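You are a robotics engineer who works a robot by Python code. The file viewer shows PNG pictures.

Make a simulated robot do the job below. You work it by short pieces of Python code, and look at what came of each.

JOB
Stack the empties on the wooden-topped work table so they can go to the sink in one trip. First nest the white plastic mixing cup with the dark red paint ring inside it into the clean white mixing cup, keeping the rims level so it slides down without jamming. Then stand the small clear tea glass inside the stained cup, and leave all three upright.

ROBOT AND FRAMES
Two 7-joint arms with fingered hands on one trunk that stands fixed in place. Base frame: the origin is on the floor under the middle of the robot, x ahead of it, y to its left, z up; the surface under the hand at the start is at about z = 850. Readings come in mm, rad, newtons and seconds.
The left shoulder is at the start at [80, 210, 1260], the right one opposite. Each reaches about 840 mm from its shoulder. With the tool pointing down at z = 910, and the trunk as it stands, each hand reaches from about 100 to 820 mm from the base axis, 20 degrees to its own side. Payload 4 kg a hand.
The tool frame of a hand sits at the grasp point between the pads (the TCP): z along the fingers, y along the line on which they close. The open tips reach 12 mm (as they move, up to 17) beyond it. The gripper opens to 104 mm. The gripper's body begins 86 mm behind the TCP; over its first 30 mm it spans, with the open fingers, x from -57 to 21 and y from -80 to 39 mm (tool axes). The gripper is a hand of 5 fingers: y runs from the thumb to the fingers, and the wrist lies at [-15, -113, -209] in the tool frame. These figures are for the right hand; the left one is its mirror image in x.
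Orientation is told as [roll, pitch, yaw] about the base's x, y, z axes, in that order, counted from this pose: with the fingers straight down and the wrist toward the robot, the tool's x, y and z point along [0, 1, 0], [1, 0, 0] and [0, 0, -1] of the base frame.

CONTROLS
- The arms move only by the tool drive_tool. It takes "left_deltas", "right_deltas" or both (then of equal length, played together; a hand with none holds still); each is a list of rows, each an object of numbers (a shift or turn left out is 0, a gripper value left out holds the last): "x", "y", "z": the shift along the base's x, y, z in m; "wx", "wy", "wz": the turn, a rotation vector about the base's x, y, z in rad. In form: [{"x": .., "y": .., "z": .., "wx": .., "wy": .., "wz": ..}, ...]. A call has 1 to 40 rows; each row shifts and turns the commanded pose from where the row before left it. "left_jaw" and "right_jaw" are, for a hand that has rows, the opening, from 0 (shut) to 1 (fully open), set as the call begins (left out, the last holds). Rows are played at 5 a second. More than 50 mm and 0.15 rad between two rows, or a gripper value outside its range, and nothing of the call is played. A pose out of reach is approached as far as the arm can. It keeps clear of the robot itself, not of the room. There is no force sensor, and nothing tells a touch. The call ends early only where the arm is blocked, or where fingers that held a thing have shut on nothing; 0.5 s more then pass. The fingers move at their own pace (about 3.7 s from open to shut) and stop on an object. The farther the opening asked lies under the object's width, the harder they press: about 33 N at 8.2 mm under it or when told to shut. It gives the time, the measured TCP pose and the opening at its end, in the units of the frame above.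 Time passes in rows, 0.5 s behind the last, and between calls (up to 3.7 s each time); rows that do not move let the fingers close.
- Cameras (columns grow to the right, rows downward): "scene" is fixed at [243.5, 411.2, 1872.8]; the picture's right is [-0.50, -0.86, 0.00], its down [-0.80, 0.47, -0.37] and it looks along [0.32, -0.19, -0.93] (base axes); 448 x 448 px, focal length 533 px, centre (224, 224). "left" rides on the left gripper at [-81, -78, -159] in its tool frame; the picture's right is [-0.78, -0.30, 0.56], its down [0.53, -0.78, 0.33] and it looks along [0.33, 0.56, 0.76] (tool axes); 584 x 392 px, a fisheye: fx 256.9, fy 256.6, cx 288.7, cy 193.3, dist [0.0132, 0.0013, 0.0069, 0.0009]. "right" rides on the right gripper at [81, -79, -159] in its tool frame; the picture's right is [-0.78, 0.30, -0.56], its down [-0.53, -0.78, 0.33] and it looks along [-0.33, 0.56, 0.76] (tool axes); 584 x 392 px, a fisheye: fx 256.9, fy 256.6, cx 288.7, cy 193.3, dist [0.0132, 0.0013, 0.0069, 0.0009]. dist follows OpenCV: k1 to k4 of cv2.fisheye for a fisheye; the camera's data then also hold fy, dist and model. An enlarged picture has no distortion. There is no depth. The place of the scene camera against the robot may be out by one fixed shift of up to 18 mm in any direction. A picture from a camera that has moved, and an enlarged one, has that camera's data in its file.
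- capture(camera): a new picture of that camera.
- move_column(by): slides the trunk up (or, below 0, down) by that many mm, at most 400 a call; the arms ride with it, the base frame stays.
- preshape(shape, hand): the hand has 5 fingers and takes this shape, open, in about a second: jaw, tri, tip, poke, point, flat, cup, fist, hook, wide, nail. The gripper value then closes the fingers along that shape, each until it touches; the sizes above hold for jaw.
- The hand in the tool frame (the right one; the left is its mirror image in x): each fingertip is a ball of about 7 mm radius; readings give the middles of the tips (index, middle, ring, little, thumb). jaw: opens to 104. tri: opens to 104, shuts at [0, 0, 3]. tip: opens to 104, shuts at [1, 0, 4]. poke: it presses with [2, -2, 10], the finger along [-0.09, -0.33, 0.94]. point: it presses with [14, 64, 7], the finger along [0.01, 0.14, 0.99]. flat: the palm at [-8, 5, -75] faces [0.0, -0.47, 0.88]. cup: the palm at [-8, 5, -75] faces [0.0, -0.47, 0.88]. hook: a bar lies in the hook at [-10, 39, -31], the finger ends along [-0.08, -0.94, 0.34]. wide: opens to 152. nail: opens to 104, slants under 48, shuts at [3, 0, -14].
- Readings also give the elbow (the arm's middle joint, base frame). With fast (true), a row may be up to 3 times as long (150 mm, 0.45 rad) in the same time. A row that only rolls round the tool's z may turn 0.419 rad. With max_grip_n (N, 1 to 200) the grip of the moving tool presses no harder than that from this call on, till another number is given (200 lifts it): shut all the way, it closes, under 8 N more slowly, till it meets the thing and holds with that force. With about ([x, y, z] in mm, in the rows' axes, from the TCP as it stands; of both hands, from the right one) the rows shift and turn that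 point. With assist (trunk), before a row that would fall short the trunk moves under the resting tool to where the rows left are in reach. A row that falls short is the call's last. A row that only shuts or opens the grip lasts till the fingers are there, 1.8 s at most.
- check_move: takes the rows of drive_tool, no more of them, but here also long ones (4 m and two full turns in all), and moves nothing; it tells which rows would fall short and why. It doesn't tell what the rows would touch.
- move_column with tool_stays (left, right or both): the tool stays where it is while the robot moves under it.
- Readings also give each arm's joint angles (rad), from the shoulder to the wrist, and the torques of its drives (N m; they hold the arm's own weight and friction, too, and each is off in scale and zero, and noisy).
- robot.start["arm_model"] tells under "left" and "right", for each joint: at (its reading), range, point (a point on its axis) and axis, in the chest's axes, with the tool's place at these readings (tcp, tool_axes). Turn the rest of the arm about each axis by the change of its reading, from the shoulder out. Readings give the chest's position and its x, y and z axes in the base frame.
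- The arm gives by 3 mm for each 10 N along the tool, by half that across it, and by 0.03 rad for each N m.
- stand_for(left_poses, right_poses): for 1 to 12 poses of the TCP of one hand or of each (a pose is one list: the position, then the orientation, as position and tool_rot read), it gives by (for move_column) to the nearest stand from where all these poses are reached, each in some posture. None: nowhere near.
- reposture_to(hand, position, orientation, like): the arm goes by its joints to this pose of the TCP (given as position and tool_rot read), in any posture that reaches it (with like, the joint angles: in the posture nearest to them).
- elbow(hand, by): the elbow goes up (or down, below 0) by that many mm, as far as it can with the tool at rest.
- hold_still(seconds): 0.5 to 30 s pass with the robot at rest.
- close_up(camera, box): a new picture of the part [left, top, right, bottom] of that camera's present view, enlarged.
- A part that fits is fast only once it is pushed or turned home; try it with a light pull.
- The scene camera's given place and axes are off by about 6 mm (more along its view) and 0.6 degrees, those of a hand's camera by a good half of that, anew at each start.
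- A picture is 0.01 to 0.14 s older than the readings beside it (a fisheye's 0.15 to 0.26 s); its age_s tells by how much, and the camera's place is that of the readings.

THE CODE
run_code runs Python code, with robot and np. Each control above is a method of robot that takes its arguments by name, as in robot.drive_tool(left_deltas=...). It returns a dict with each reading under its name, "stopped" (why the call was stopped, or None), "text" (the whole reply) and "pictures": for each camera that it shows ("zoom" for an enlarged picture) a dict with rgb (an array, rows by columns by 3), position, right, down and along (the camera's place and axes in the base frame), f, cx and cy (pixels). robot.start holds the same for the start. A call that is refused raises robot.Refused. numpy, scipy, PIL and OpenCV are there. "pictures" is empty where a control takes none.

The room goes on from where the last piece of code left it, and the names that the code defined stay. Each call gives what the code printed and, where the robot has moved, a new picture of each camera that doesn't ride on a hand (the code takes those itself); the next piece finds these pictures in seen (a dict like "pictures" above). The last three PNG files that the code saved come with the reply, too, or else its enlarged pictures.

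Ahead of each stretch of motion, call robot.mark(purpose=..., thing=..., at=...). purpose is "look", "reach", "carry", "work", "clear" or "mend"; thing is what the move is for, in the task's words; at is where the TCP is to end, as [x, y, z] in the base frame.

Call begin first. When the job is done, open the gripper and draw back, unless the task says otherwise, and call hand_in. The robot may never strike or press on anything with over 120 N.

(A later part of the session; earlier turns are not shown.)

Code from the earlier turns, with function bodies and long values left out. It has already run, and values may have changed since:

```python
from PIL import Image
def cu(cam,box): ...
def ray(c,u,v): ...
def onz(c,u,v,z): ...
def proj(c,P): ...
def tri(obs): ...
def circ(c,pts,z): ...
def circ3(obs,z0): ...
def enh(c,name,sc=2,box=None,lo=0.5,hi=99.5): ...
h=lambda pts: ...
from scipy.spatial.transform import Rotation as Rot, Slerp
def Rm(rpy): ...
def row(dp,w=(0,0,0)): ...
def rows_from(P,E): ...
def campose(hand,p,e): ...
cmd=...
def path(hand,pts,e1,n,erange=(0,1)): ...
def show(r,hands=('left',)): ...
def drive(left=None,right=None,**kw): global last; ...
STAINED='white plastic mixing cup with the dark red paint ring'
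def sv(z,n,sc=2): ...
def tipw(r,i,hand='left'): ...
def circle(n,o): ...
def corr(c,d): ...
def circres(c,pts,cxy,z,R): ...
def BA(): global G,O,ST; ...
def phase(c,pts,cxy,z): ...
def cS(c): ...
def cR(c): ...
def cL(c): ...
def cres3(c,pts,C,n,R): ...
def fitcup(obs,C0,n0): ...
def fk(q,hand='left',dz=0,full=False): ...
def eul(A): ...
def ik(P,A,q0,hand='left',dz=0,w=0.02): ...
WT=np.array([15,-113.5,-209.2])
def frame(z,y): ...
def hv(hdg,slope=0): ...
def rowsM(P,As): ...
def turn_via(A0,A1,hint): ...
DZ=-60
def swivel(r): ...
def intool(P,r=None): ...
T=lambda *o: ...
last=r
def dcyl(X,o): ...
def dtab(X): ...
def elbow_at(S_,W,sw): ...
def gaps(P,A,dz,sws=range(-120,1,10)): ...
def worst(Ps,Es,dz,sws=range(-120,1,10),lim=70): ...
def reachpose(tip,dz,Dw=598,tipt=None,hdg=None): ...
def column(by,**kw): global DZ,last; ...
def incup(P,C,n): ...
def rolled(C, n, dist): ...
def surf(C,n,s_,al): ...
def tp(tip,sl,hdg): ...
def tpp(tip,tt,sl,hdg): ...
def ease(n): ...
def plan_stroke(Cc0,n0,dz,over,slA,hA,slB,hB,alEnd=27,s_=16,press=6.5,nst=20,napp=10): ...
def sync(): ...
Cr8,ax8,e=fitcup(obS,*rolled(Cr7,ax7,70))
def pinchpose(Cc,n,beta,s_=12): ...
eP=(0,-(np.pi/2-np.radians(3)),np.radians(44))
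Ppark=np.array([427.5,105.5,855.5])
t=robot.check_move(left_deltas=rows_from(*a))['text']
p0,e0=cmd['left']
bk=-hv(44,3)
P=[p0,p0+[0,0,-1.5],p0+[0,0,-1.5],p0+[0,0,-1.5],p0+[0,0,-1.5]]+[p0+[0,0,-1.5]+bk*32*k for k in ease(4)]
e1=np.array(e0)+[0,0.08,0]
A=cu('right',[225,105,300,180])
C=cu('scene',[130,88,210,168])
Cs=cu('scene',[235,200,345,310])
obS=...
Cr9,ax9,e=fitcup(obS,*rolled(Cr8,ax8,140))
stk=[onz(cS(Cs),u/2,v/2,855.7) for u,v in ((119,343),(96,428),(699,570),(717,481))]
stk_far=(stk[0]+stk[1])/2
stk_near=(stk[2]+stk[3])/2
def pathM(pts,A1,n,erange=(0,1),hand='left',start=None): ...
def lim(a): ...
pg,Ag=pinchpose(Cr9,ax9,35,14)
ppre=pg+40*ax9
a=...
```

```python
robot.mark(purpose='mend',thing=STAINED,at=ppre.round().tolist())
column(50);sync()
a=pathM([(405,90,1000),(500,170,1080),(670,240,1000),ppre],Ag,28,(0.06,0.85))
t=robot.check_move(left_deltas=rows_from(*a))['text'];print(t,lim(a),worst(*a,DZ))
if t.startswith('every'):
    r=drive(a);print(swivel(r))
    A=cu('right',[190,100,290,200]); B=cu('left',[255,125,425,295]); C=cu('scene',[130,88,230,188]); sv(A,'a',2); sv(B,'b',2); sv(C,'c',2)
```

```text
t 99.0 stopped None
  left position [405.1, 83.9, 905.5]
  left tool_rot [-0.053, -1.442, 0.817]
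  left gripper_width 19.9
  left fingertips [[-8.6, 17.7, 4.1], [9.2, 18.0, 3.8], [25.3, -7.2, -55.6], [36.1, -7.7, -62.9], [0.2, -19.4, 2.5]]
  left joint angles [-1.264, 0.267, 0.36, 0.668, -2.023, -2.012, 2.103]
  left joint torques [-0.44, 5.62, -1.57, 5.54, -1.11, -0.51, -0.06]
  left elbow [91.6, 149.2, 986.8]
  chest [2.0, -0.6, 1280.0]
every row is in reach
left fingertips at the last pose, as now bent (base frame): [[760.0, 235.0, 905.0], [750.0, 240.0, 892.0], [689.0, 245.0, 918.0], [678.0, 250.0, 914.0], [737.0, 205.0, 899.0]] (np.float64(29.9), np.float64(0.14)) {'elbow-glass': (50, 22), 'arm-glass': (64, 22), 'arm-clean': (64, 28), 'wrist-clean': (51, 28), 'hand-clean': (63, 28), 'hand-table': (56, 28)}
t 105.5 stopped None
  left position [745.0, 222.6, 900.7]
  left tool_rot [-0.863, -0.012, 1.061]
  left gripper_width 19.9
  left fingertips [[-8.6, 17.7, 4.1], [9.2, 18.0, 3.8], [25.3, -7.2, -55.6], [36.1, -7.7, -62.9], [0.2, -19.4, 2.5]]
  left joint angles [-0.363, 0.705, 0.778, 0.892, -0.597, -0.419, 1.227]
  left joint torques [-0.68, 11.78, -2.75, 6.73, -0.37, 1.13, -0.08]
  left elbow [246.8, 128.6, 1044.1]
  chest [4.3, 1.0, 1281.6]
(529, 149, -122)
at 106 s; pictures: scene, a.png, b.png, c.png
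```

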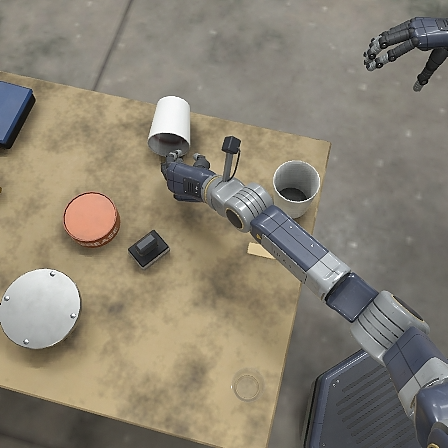

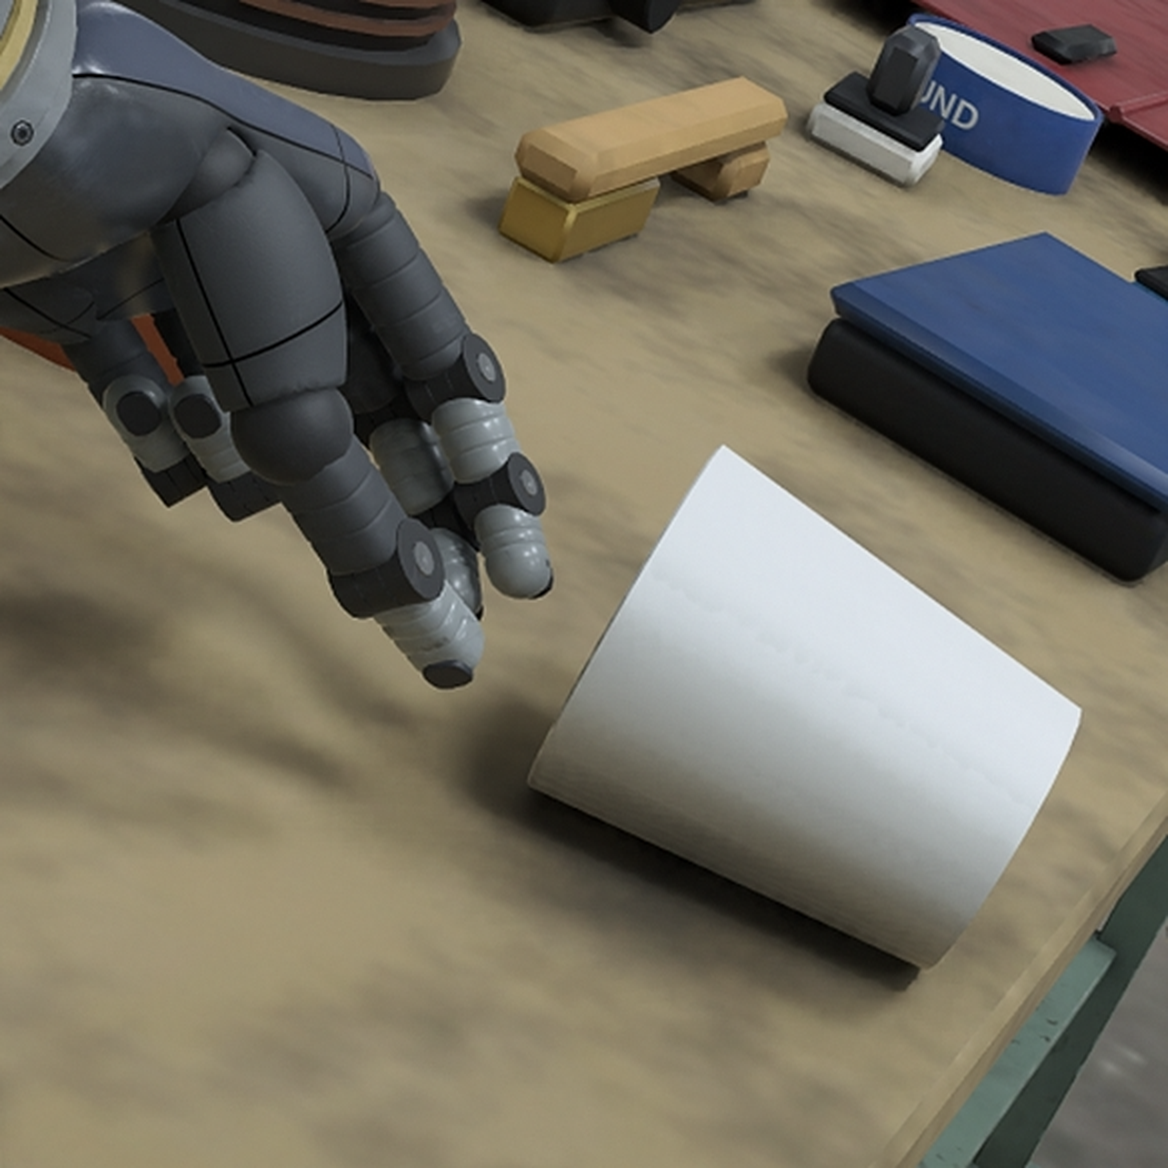

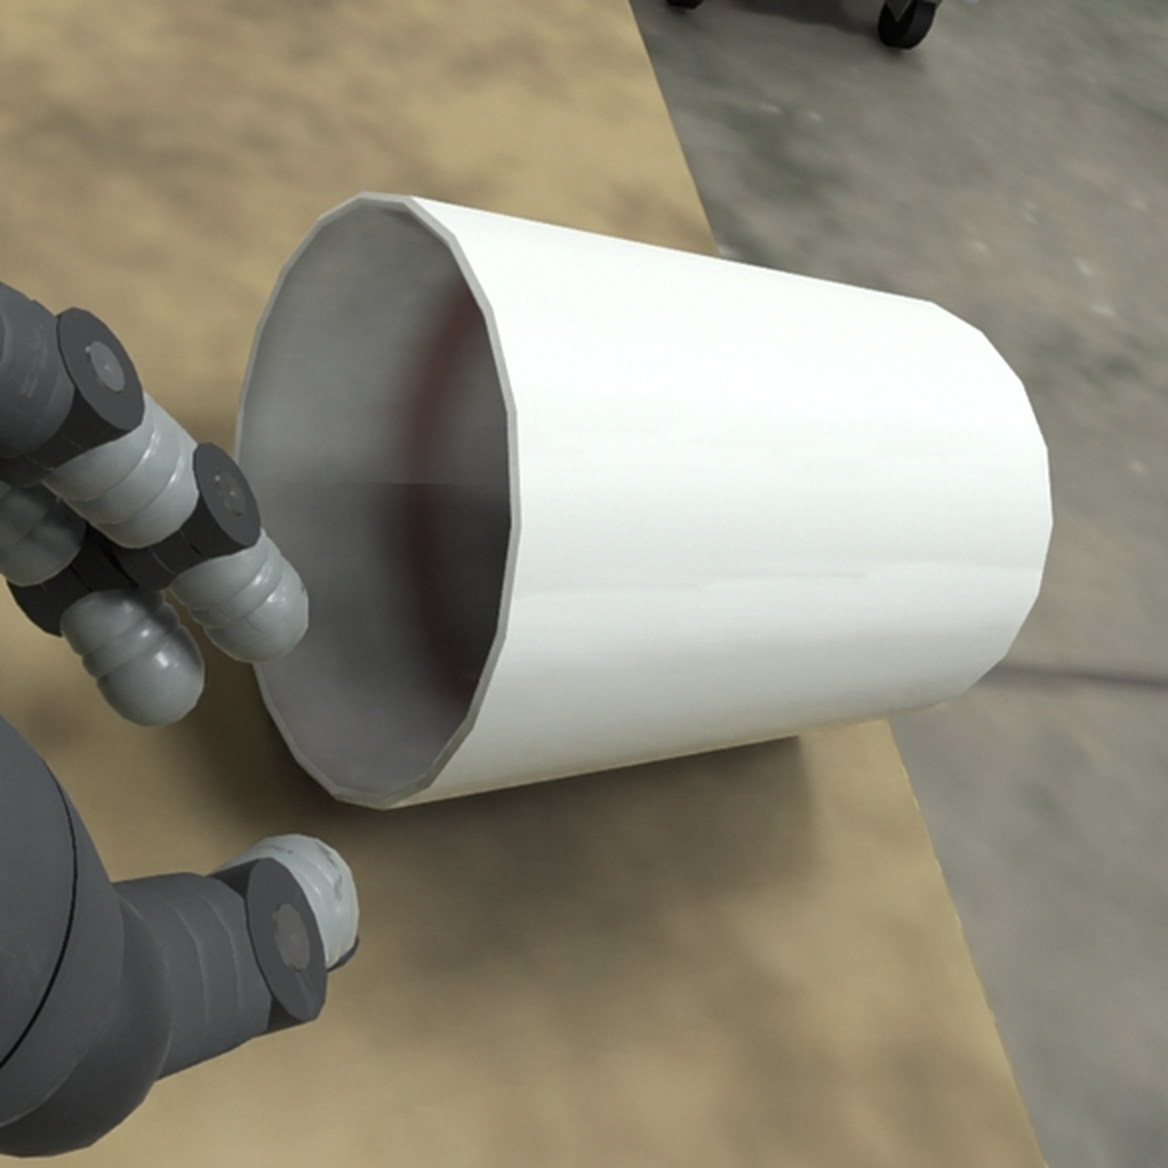

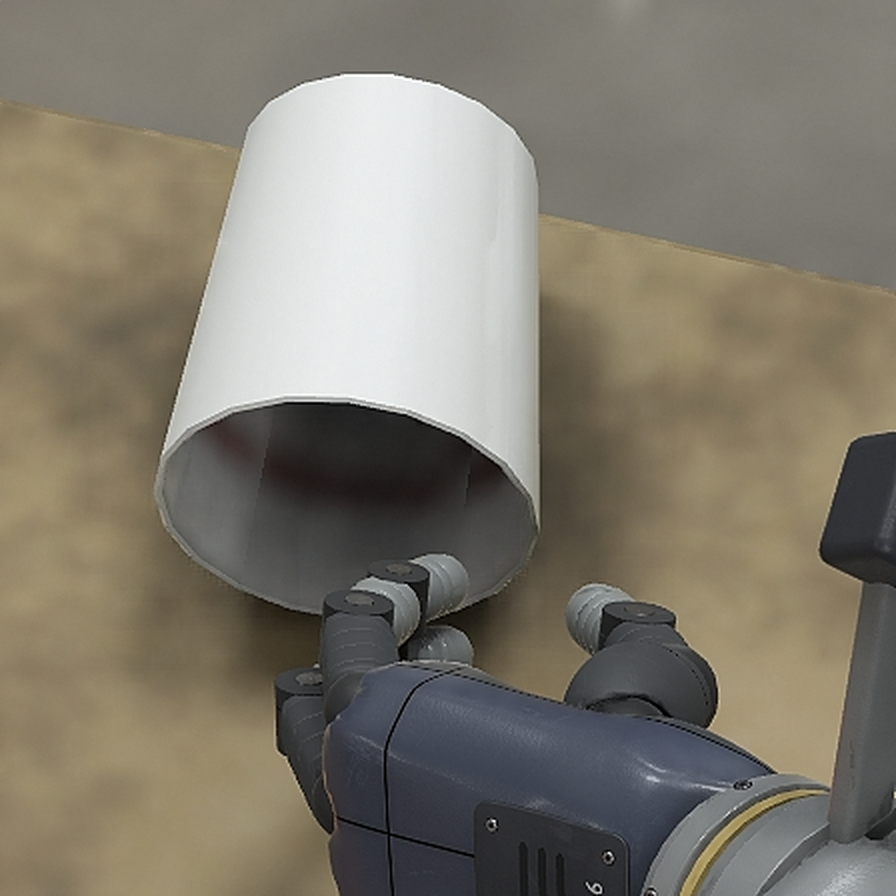

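```python
obL=[(cL(B),'rim',h([(364,192),(412,196),(456,235),(493,307),(516,408),(521,523),(507,636),(476,726),(432,786),(385,809),(338,800),(296,761),(264,700),(239,420),(255,335),(281,270),(319,219)])),(cL(B),'base',h([(932,302),(981,331),(1021,381),(1046,448),(1053,522),(1038,596),(1007,657),(960,697)]))]
CrA,axA,e=fitcup(obL,Cr9,ax9);print(CrA.round(1),axA.round(3),e)
CrB,axB,e=fitcup(obL+obS[:2],Cr9,ax9);print(CrB.round(1),axB.round(3),e)
pg,Ag=pinchpose(CrB,axB,35,14.5);pg=pg+Ag[:,1]*0.8
dlt=pg-np.array(last['left_position']);print(pg,dlt,np.linalg.norm(CrA-CrB))
if np.linalg.norm(CrA-CrB)<3:
    robot.mark(purpose='mend',thing=STAINED,at=pg.round().tolist())
    r=drive(pathM([cmd['left'][0]+dlt],Ag,6))
    r=robot.drive_tool(left_deltas=[{}],left_jaw=0.0,max_grip_n=20); last=r; show(r)
    A=cu('right',[205,100,305,200]); B=cu('left',[235,125,425,315]); C=cu('scene',[130,88,230,188]); sv(A,'a',2); sv(B,'b',2); sv(C,'c',2)
```

```text
[792.8 241.9 892.7] [-0.828  0.553  0.089] 0.10601188512750694
[794.1 242.2 892.3] [-0.828  0.553  0.089] 0.4118872403831704
[780.4475393  200.64472742 893.25104393] [ 35.4475393  -21.95527258  -7.44895607] 1.445863625901852
t 107.1 stopped None
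  left position [780.4, 202.1, 893.8]
  left tool_rot [-0.861, -0.011, 1.066]
  left gripper_width 19.9
  left fingertips [[-8.6, 17.7, 4.1], [9.2, 18.0, 3.8], [25.3, -7.2, -55.6], [36.1, -7.7, -62.9], [0.2, -19.4, 2.5]]
  left joint angles [-0.314, 0.857, 0.831, 0.618, -1.007, -0.321, 1.534]
  left joint torques [-0.08, 13.77, -2.83, 5.93, -0.28, 1.01, -0.14]
  left elbow [285.2, 129.7, 1076.8]
  chest [4.4, 0.9, 1281.6]
t 109.5 stopped None
  left position [780.6, 202.2, 893.7]
  left tool_rot [-0.871, -0.011, 1.068]
  left gripper_width 0.1
  left fingertips [[-8.8, 4.4, 4.0], [9.1, 7.5, 3.7], [24.8, -5.6, -65.9], [36.5, -7.2, -69.0], [1.2, -6.6, 2.8]]
  left joint angles [-0.312, 0.853, 0.831, 0.618, -1.007, -0.312, 1.539]
  left joint torques [-0.17, 12.79, -2.9, 5.81, -0.41, 0.89, -0.07]
  left elbow [281.3, 127.1, 1074.5]
  chest [4.4, 0.9, 1281.6]
at 110 s; pictures: scene, a.png, b.png, c.png
```

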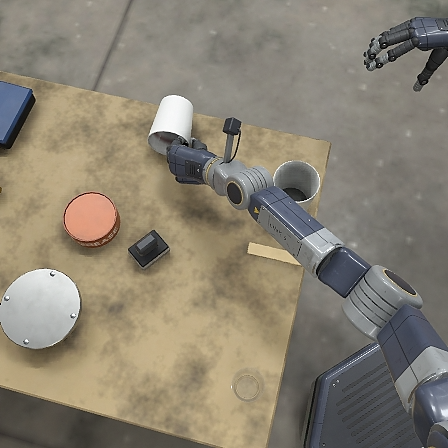

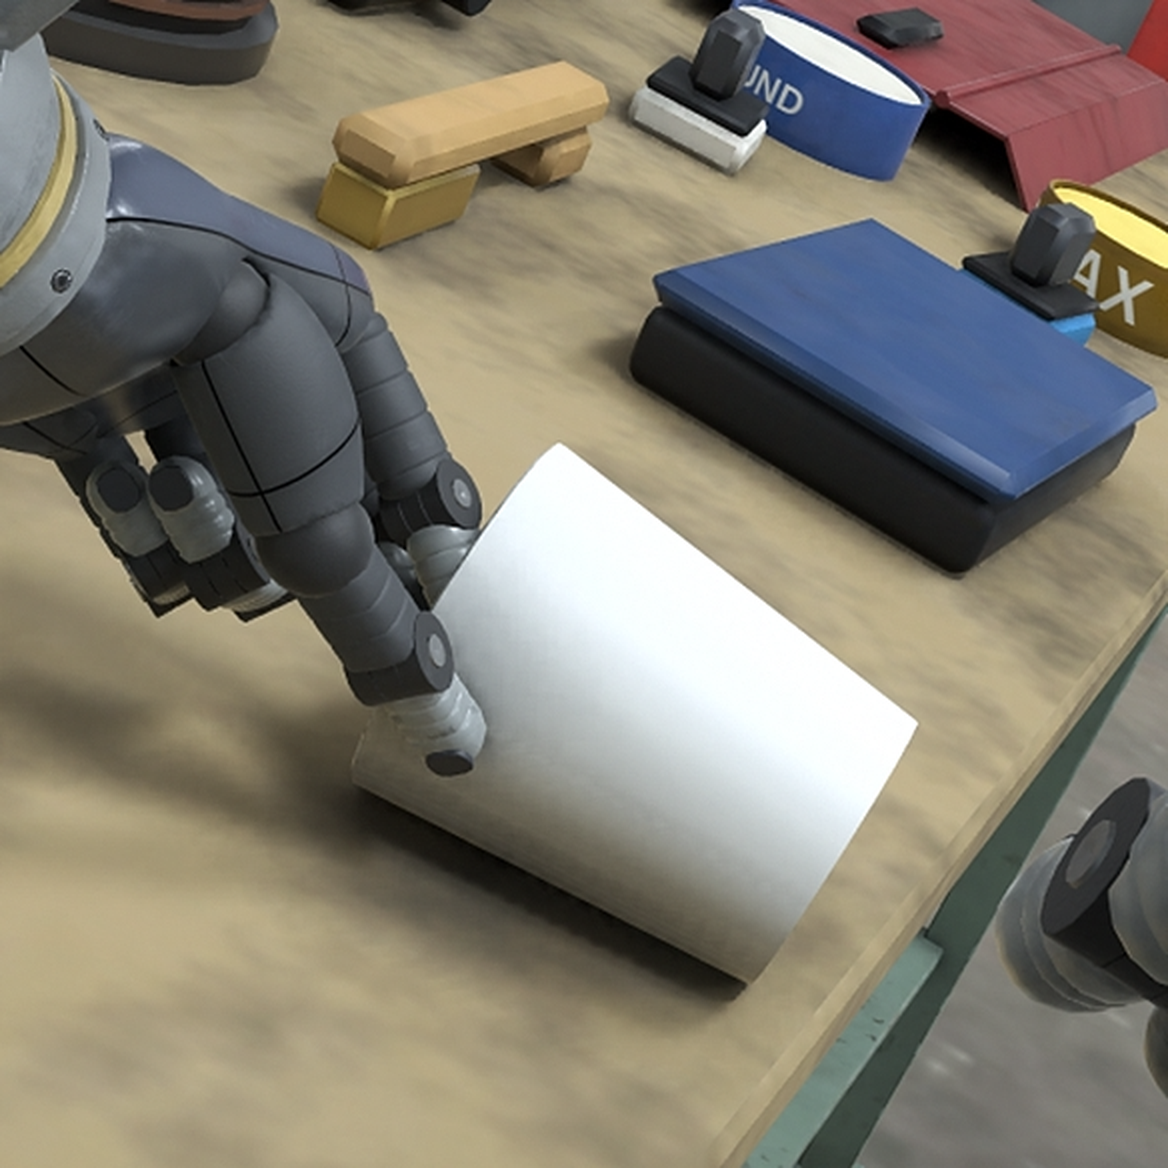

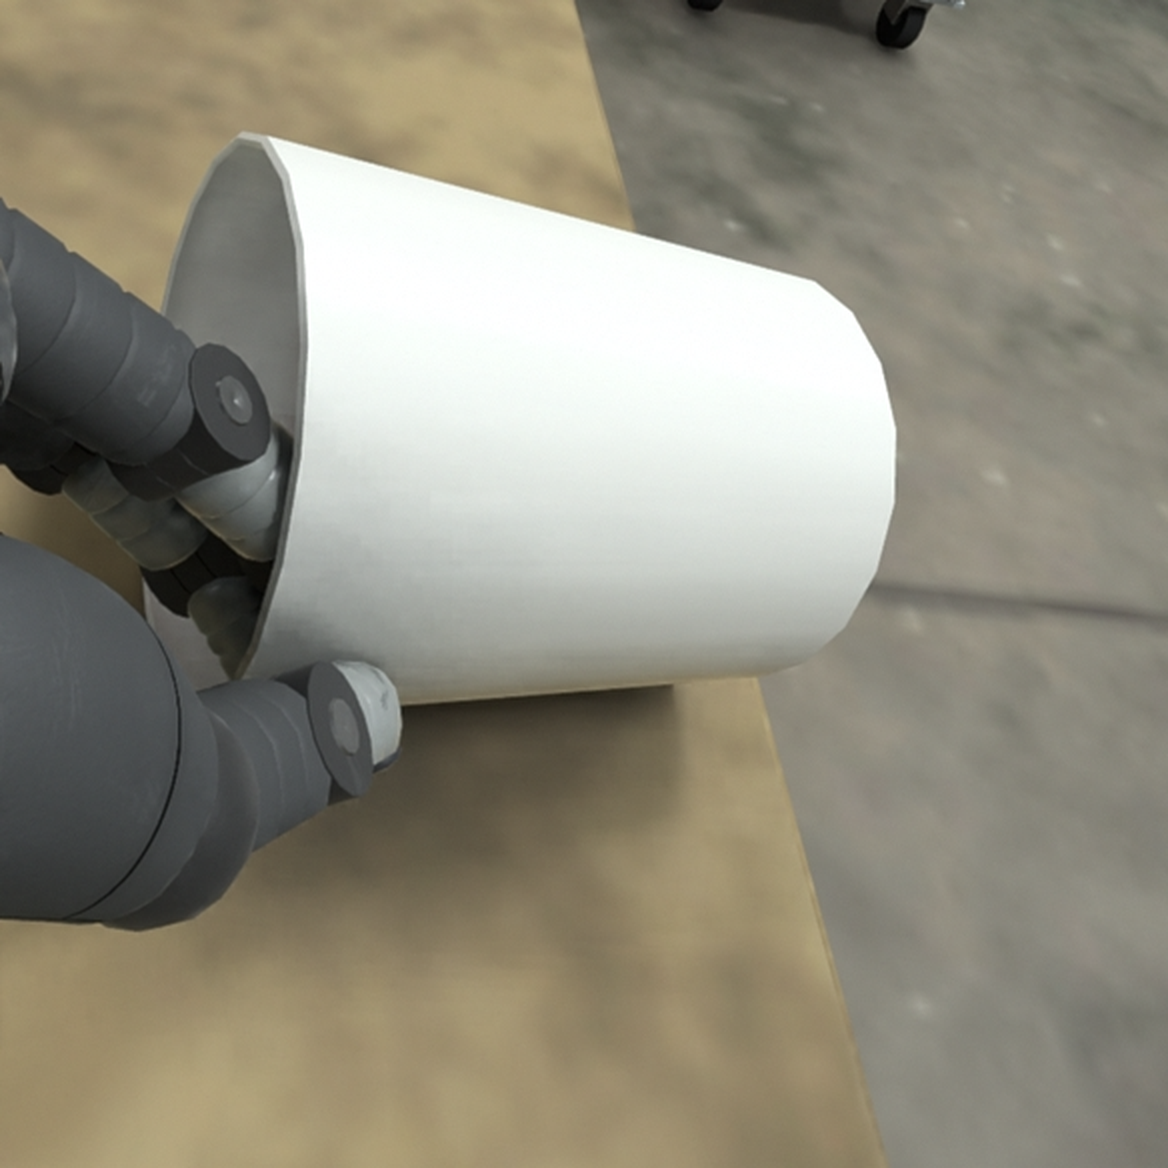

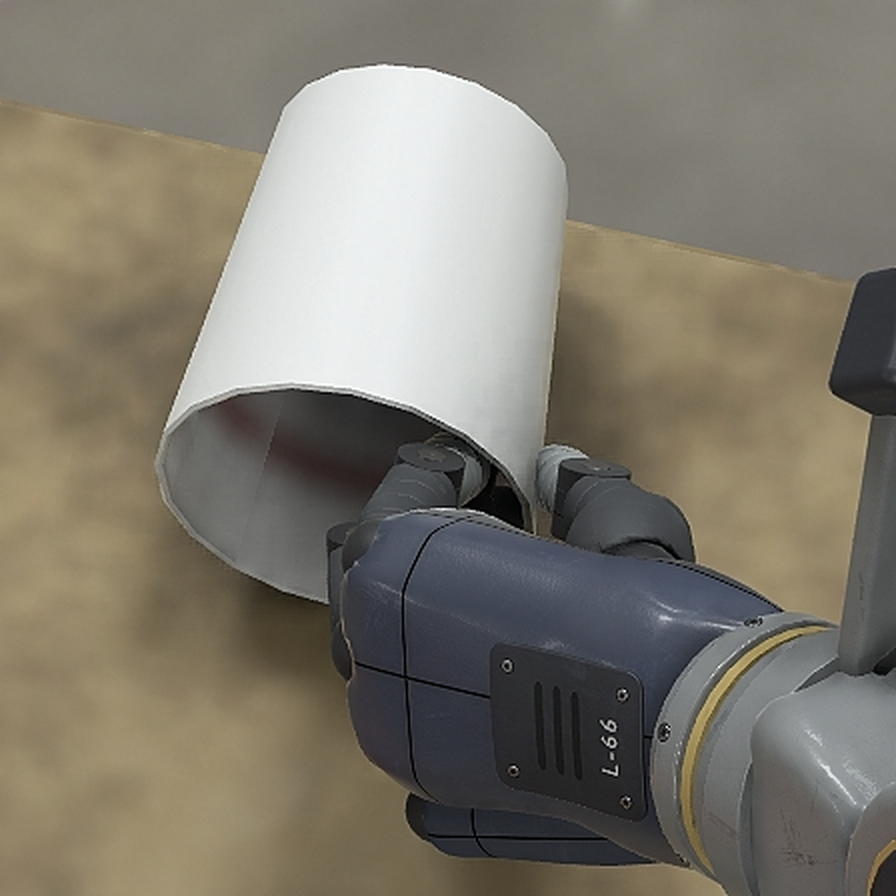

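```python
B0=B
tgt=cmd['left'][0]+np.array([-33,28,10.])
robot.mark(purpose='mend',thing=STAINED,at=tgt.round().tolist())
r=drive(path('left',[cmd['left'][0]+[-3,2,10],tgt],None,7))
B1=cu('left',[235,125,425,315])
r=robot.hold_still(seconds=2); last=r; show(r)
A=cu('right',[195,95,295,195]); B=cu('left',[235,125,425,315]); sv(A,'a',1.5); sv(B,'b',2)
Image.fromarray(np.hstack([B0['rgb'],B1['rgb'],B['rgb']])).save('c.png')
```

```text
t 111.8 stopped None
  left position [746.4, 227.8, 901.8]
  left tool_rot [-0.864, -0.012, 1.067]
  left gripper_width 0.1
  left fingertips [[-12.4, 3.2, 4.0], [10.5, 5.8, 3.2], [25.2, -3.7, -66.0], [37.4, -5.3, -71.1], [1.2, -9.4, 2.9]]
  left joint angles [-0.354, 0.716, 0.785, 0.887, -0.597, -0.419, 1.216]
  left joint torques [-0.58, 12.62, -3.11, 6.95, -0.27, 1.23, -0.01]
  left elbow [251.5, 130.9, 1045.8]
  chest [4.4, 1.1, 1281.6]
t 113.8 stopped None
  left position [746.4, 227.8, 901.8]
  left tool_rot [-0.867, -0.011, 1.069]
  left gripper_width 0.1
  left fingertips [[-9.2, 4.2, 3.4], [10.5, 5.8, 3.2], [25.2, -3.7, -66.0], [37.4, -5.3, -71.1], [0.0, -8.6, 3.3]]
  left joint angles [-0.354, 0.716, 0.785, 0.887, -0.597, -0.419, 1.216]
  left joint torques [-0.76, 12.06, -2.9, 7.14, -0.24, 1.22, -0.06]
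  left elbow [251.5, 130.9, 1045.8]
  chest [4.4, 1.0, 1281.6]
at 114 s; pictures: scene, a.png, b.png, c.png
```

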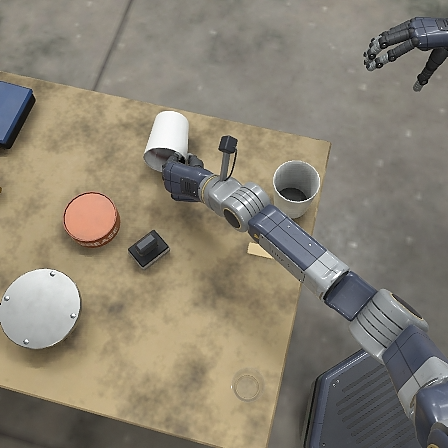

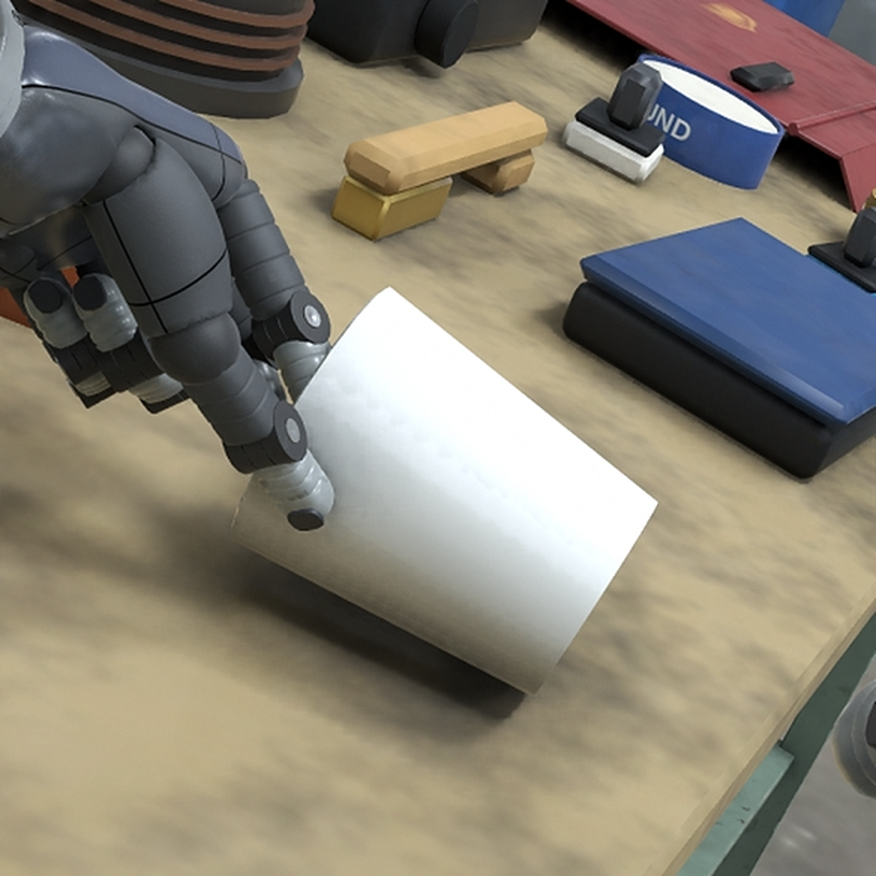

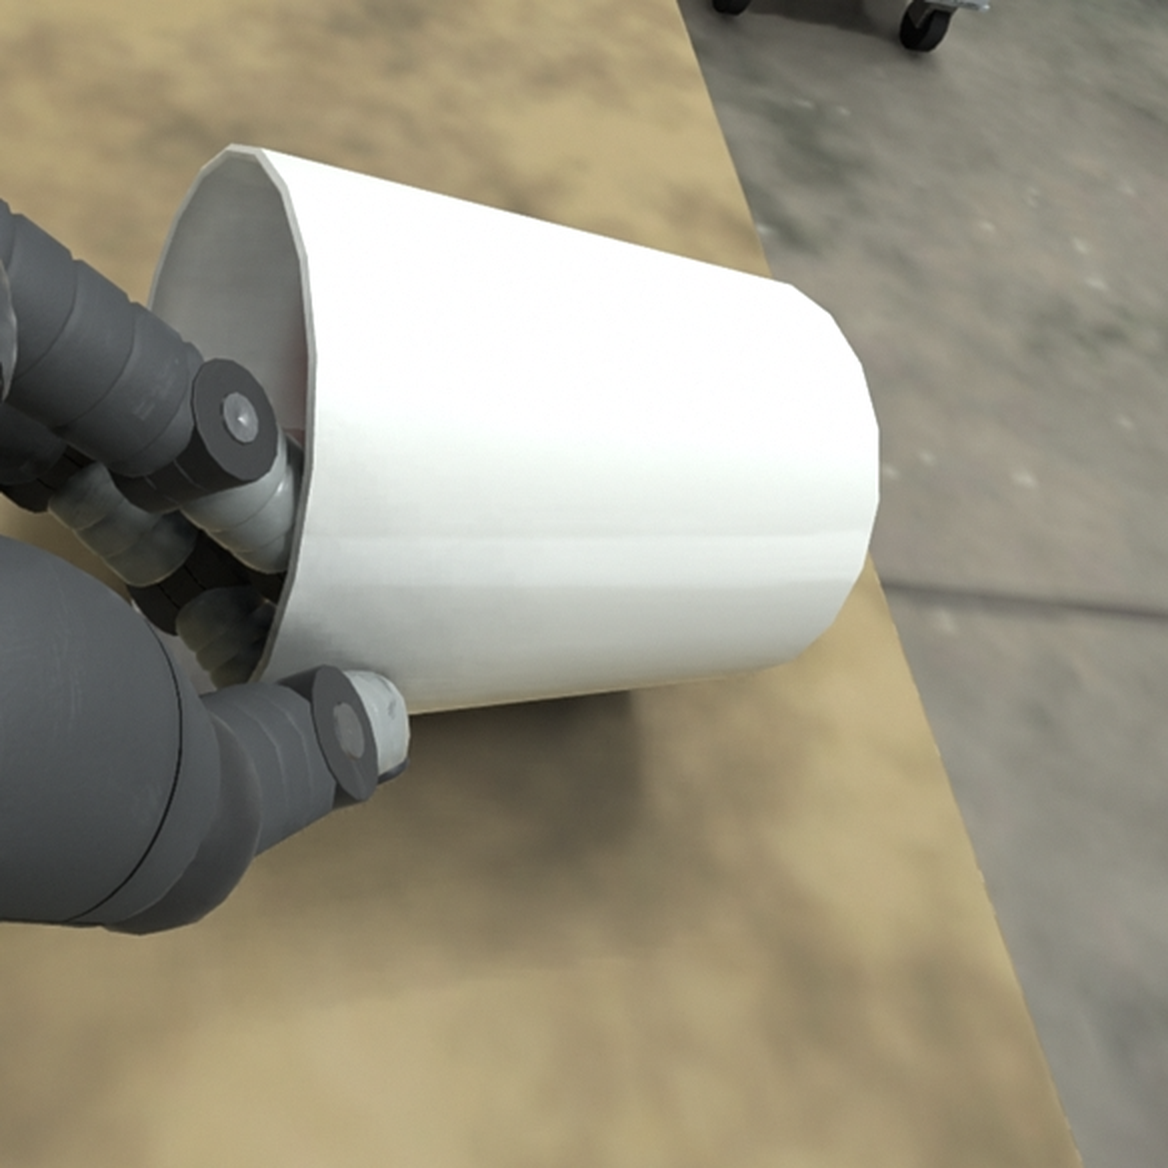

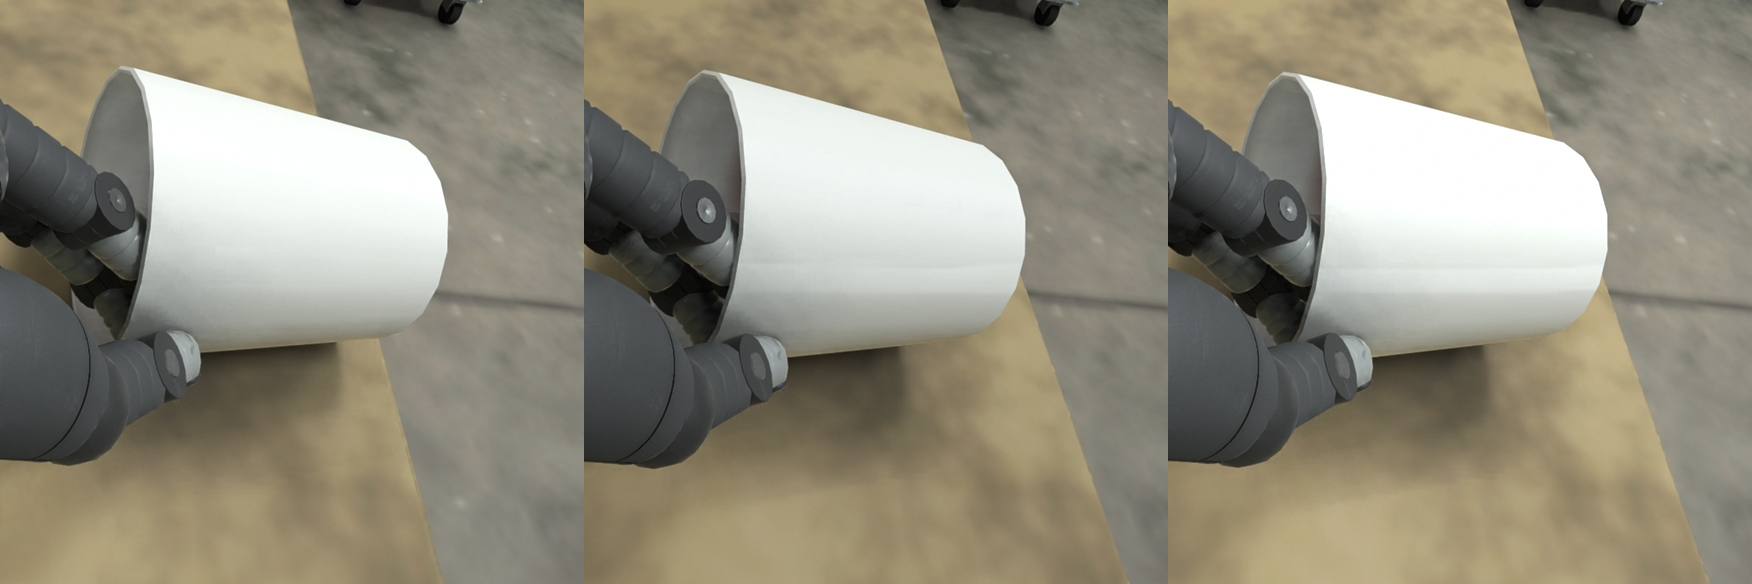

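```python
def inhand(C_,n_,r=None):
    r=r or last;A_=Rm(r['left_tool_rot']);return A_.T@(C_-r['left_position']),A_.T@n_
obL=[(cL(B),'rim',h([(231,144),(263,149),(289,188),(308,260),(317,360),(314,470),(301,571),(281,648),(201,169),(174,220),(154,280)])),(cL(B),'base',h([(792,284),(831,312),(862,364),(879,430),(878,501),(863,570),(834,625),(795,660)]))]
CrC,axC,e=fitcup(obL,CrB+[-33,28,8],axB);print(CrC.round(1),axC.round(3),e)
ch,nh=inhand(CrC,axC);print(ch,nh)
def lowest(p,A_,ch,nh):
    n=A_@nh;c=p+A_@ch;hh=np.sqrt(max(0,1-n[2]**2));return min(c[2]-44.9*hh,c[2]-99.5*n[2]-36.1*hh)
print('lowest',lowest(np.array(last['left_position']),Rm(last['left_tool_rot']),ch,nh))
def upright(nh,psi):
    y=np.array([0,1.,0]);y=y-nh*(nh@y);y/=np.linalg.norm(y);Mt=np.c_[y,np.cross(nh,y),nh]
    Y=hv(psi);Z=np.array([0,0,1.]);return np.c_[Y,np.cross(Z,Y),Z]@Mt.T
Au=upright(nh,-45);pu=np.array([700,225,851+99.5+10])-Au@ch;print(pu,eul(Au))
P,E=pathM([pu],Au,24)
l0=lowest(P[0],Rm(E[0]),ch,nh)
for i,k in enumerate(np.r_[0,ease(24)]): P[i,2]+=l0+(861-l0)*min(1,3*k)-lowest(P[i],Rm(E[i]),ch,nh)
a=(P,E);print(lim(a),worst(P,E,DZ,range(-140,1,10)));print(P[:,2].round())
print([ (p+Rm(e)@(ch-50*nh)).round().tolist() for p,e in zip(P,E)][::3])
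ph=np.array([567.8,80.2,951+99.5+12])-Au@ch
print(robot.check_move(left_deltas=rows_from(P,E)+[row((0,0,110)),row(ph-pu-[0,0,110]),row((0,0,-95))])['text'],worst([ph,ph-[0,0,95]],[E[-1]]*2,DZ))
```

```text
[759.9 265.8 903.3] [-0.807  0.578  0.119] 0.1575835787902845
[ 3.41928076 39.81110181 -5.59375113] [ 0.54845752  0.1201478  -0.82750158]
lowest 855.5986928485099
[672.77968948 252.56002548 949.21261541] [ 0.58531206 -0.12043876 -0.78539816]
(np.float64(6.4), np.float64(0.14)) {'elbow-glass': (50, 15), 'arm-glass': (63, 13), 'arm-clean': (69, 0), 'wrist-clean': (56, 0), 'hand-clean': (69, 0), 'hand-table': (59, 0)}
[902. 902. 903. 904. 906. 908. 911. 915. 919. 923. 927. 931. 935. 939.
 942. 945. 947. 948. 949. 949. 950. 949. 949. 949. 949.]
[[801.0, 238.0, 898.0], [799.0, 237.0, 900.0], [791.0, 232.0, 907.0], [777.0, 225.0, 916.0], [758.0, 219.0, 921.0], [737.0, 217.0, 922.0], [717.0, 219.0, 918.0], [705.0, 223.0, 913.0], [700.0, 225.0, 910.0]]
every row is in reach
left fingertips at the last pose, as now bent (base frame): [[539.0, 100.0, 950.0], [551.0, 111.0, 962.0], [519.0, 105.0, 1025.0], [523.0, 111.0, 1036.0], [534.0, 115.0, 954.0]] {'elbow-glass': (50, 0), 'arm-glass': (69, 0), 'hand-clean': (54, 1)}
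at 114 s; pictures: scene
```

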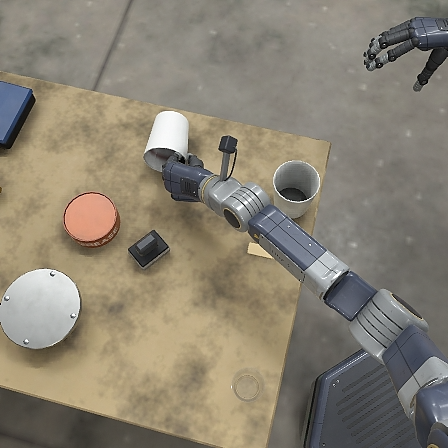

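```python
robot.mark(purpose='carry',thing=STAINED,at=pu.round().tolist())
B0=B
r=drive(a);print(swivel(r))
A=cu('right',[165,95,265,195]); B=cu('left',[235,125,425,315]); sv(A,'a',2); sv(B,'b',2)
L8=robot.capture(camera='left')['pictures']['left'];sv(L8,'c')
```

```text
t 119.1 stopped None
  left position [672.2, 253.1, 951.2]
  left tool_rot [0.589, -0.12, -0.786]
  left gripper_width 0.1
  left fingertips [[-4.1, 5.7, 5.0], [12.0, 5.1, 3.9], [25.2, -3.7, -66.0], [37.4, -5.3, -71.1], [0.5, -8.0, 2.9]]
  left joint angles [0.265, 0.565, -0.178, 1.297, 0.389, -0.949, -1.098]
  left joint torques [-0.22, 10.87, 0.29, 7.13, 0.21, 1.02, 0.05]
  left elbow [216.6, 249.7, 1018.9]
  chest [4.1, 1.4, 1281.6]
(459, 196, -85)
at 119 s; pictures: scene, a.png, b.png, c.png
```

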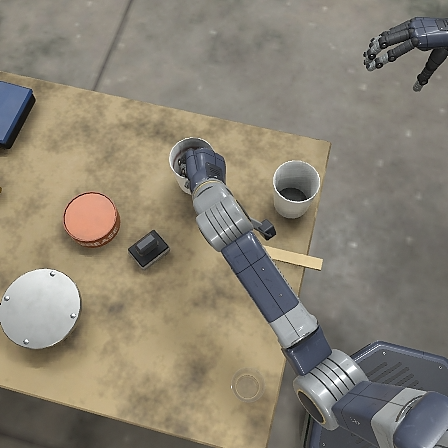

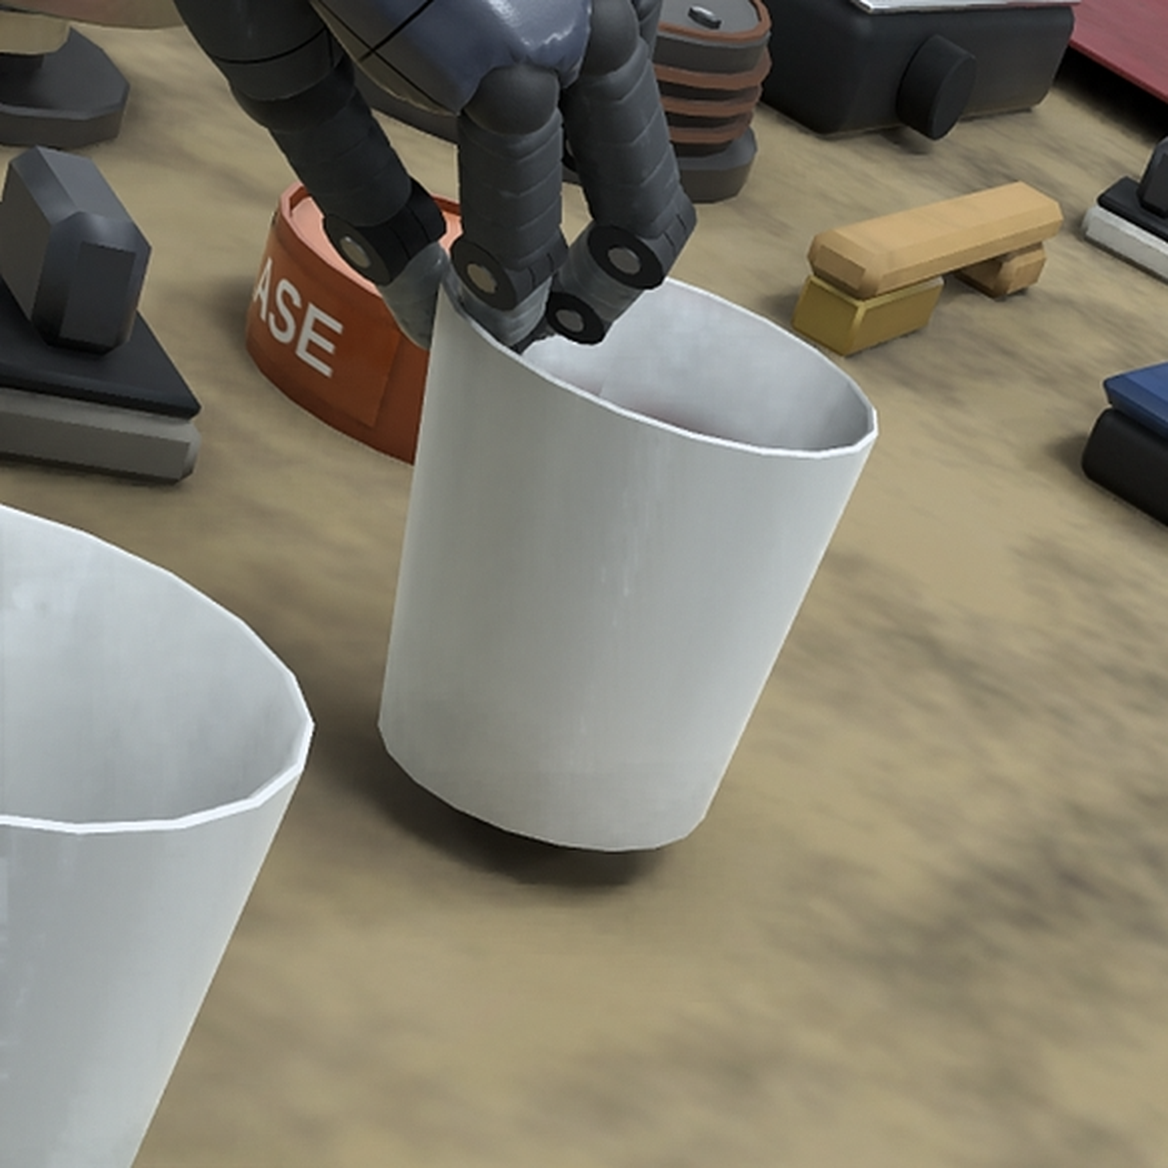

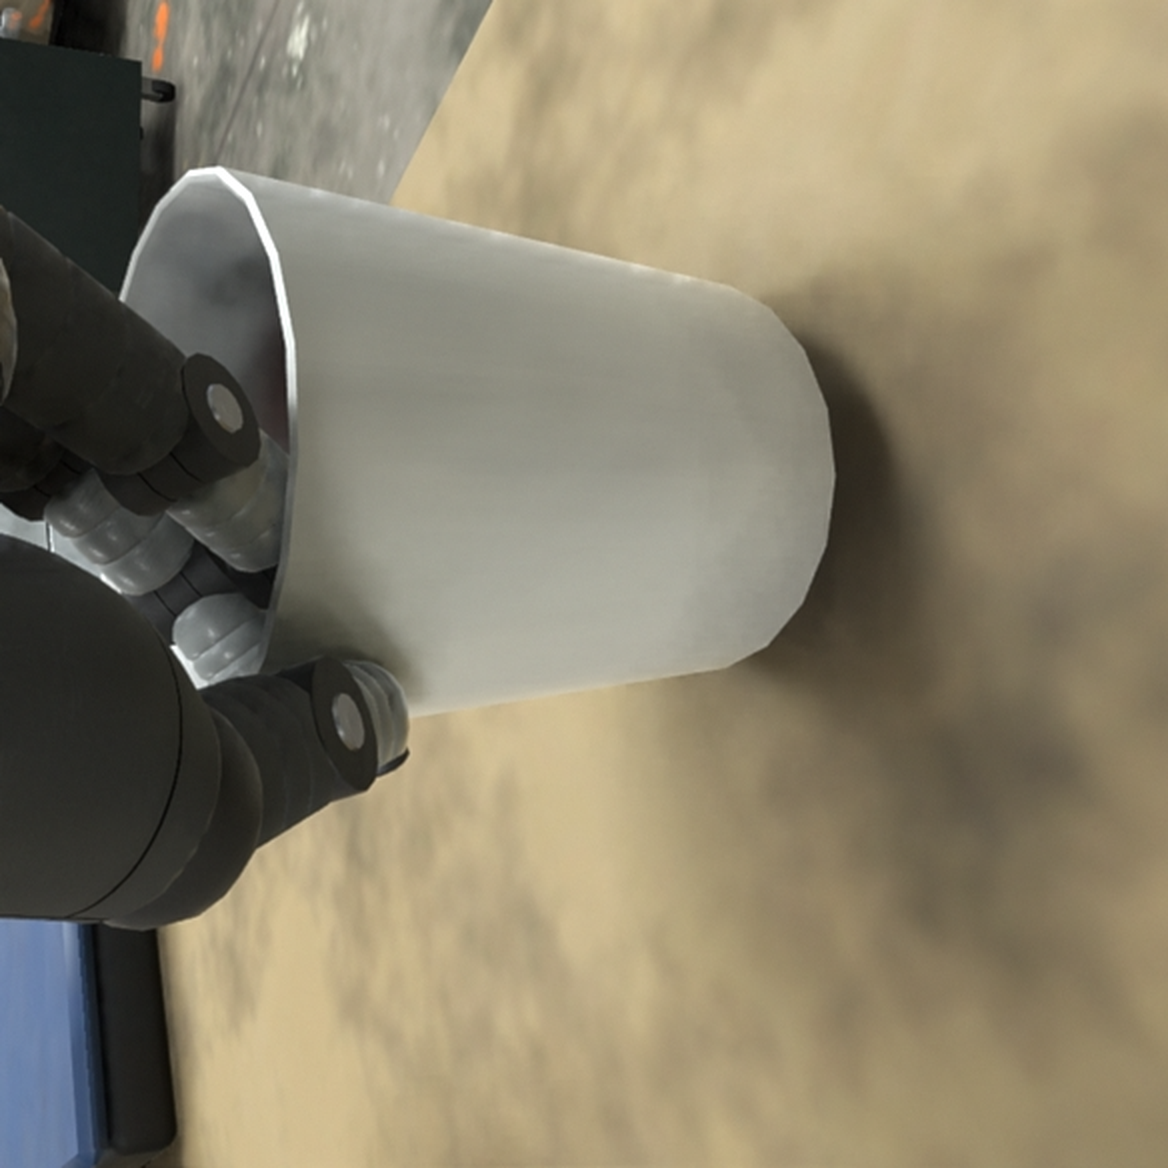

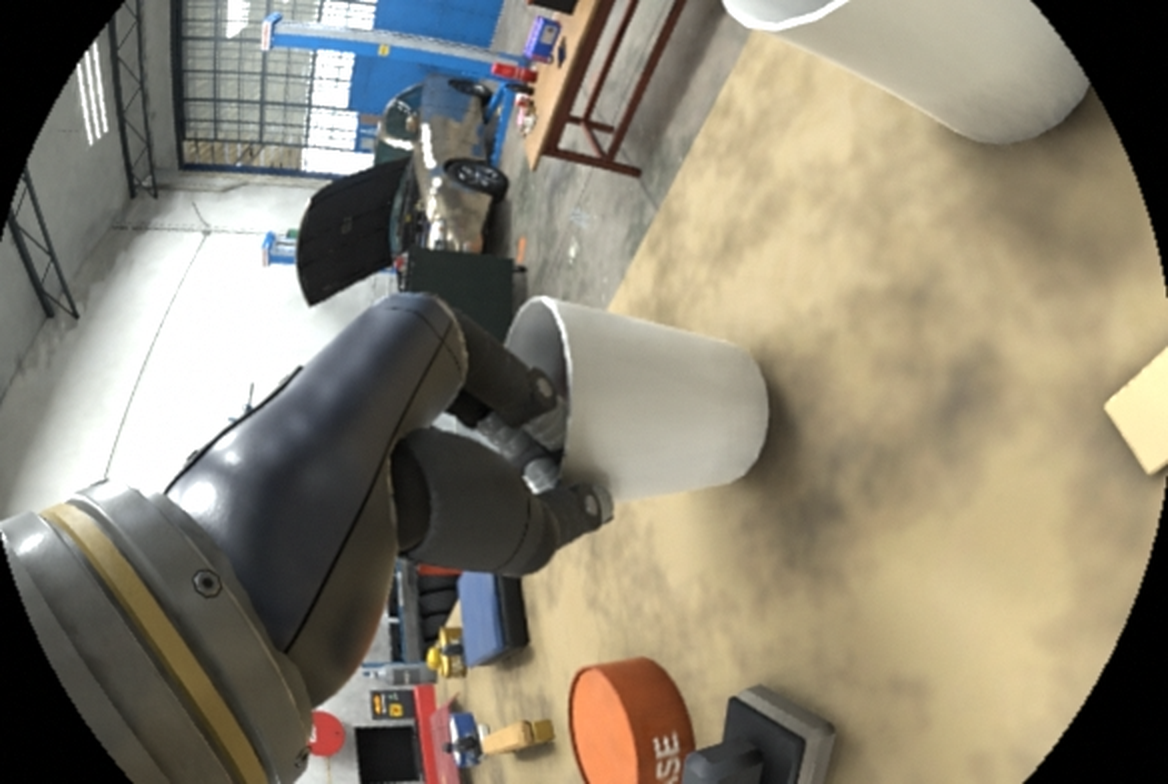

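```python
obL=[(cL(B),'rim',h([(189,171),(219,167),(251,192),(278,251),(294,337),(298,444),(291,552),(275,640),(161,202),(137,252)])),(cL(B),'base',h([(731,286),(770,305),(806,347),(829,407),(835,475),(828,543),(805,603),(769,646),(727,668)])),
(cR(A),'rim',h([(447,287),(466,322),(518,361),(592,399),(678,432),(757,453),(822,459),(863,451),(878,432),(875,405),(846,370),(800,338),(743,305),(680,281)])),(cR(A),'base',h([(378,722),(386,752),(420,786),(474,818),(540,841),(606,851),(660,848),(693,835),(704,818)]))]
for o in (obL[:2],obL):
    CrD,axD,e=fitcup(o,[700,225,960],[0,0,1]);c2,n2=inhand(CrD,axD);print(CrD.round(1),axD.round(3),e,c2.round(1),n2.round(3),[round(float((c2-np.array(last['left_fingertips'][i]))@n2),1) for i in (0,1,4)])
B1=B
r=robot.hold_still(seconds=2); last=r; show(r)
B=cu('left',[235,125,425,315]);A=cu('right',[165,95,265,195]);sv(A,'a',2); sv(B,'b',2)
Image.fromarray(np.hstack([B0['rgb'],B1['rgb'],B['rgb']])).save('c.png')
```

```text
[702.6 229.2 963.6] [-0.044  0.016  0.999] 0.1450599107707899 [ 8.1 39.6 -3.9] [ 0.537  0.077 -0.84 ] [16.6, 7.1, 13.4]
[701.7 229.3 965. ] [-0.049  0.013  0.999] 0.6452907144207053 [ 8.5 39.1 -5.4] [ 0.533  0.076 -0.843] [18.0, 8.5, 14.8]
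t 121.1 stopped None
  left position [672.2, 253.1, 951.2]
  left tool_rot [0.589, -0.12, -0.785]
  left gripper_width 0.1
  left fingertips [[-10.1, 3.3, 4.6], [7.3, 8.0, 4.6], [25.2, -3.7, -66.0], [37.4, -5.3, -71.1], [0.5, -8.0, 2.9]]
  left joint angles [0.265, 0.565, -0.178, 1.297, 0.389, -0.948, -1.098]
  left joint torques [-0.6, 10.92, 0.0, 6.79, 0.22, 1.02, 0.01]
  left elbow [216.6, 249.7, 1018.9]
  chest [4.1, 1.4, 1281.6]
at 121 s; pictures: scene, a.png, b.png, c.png
```

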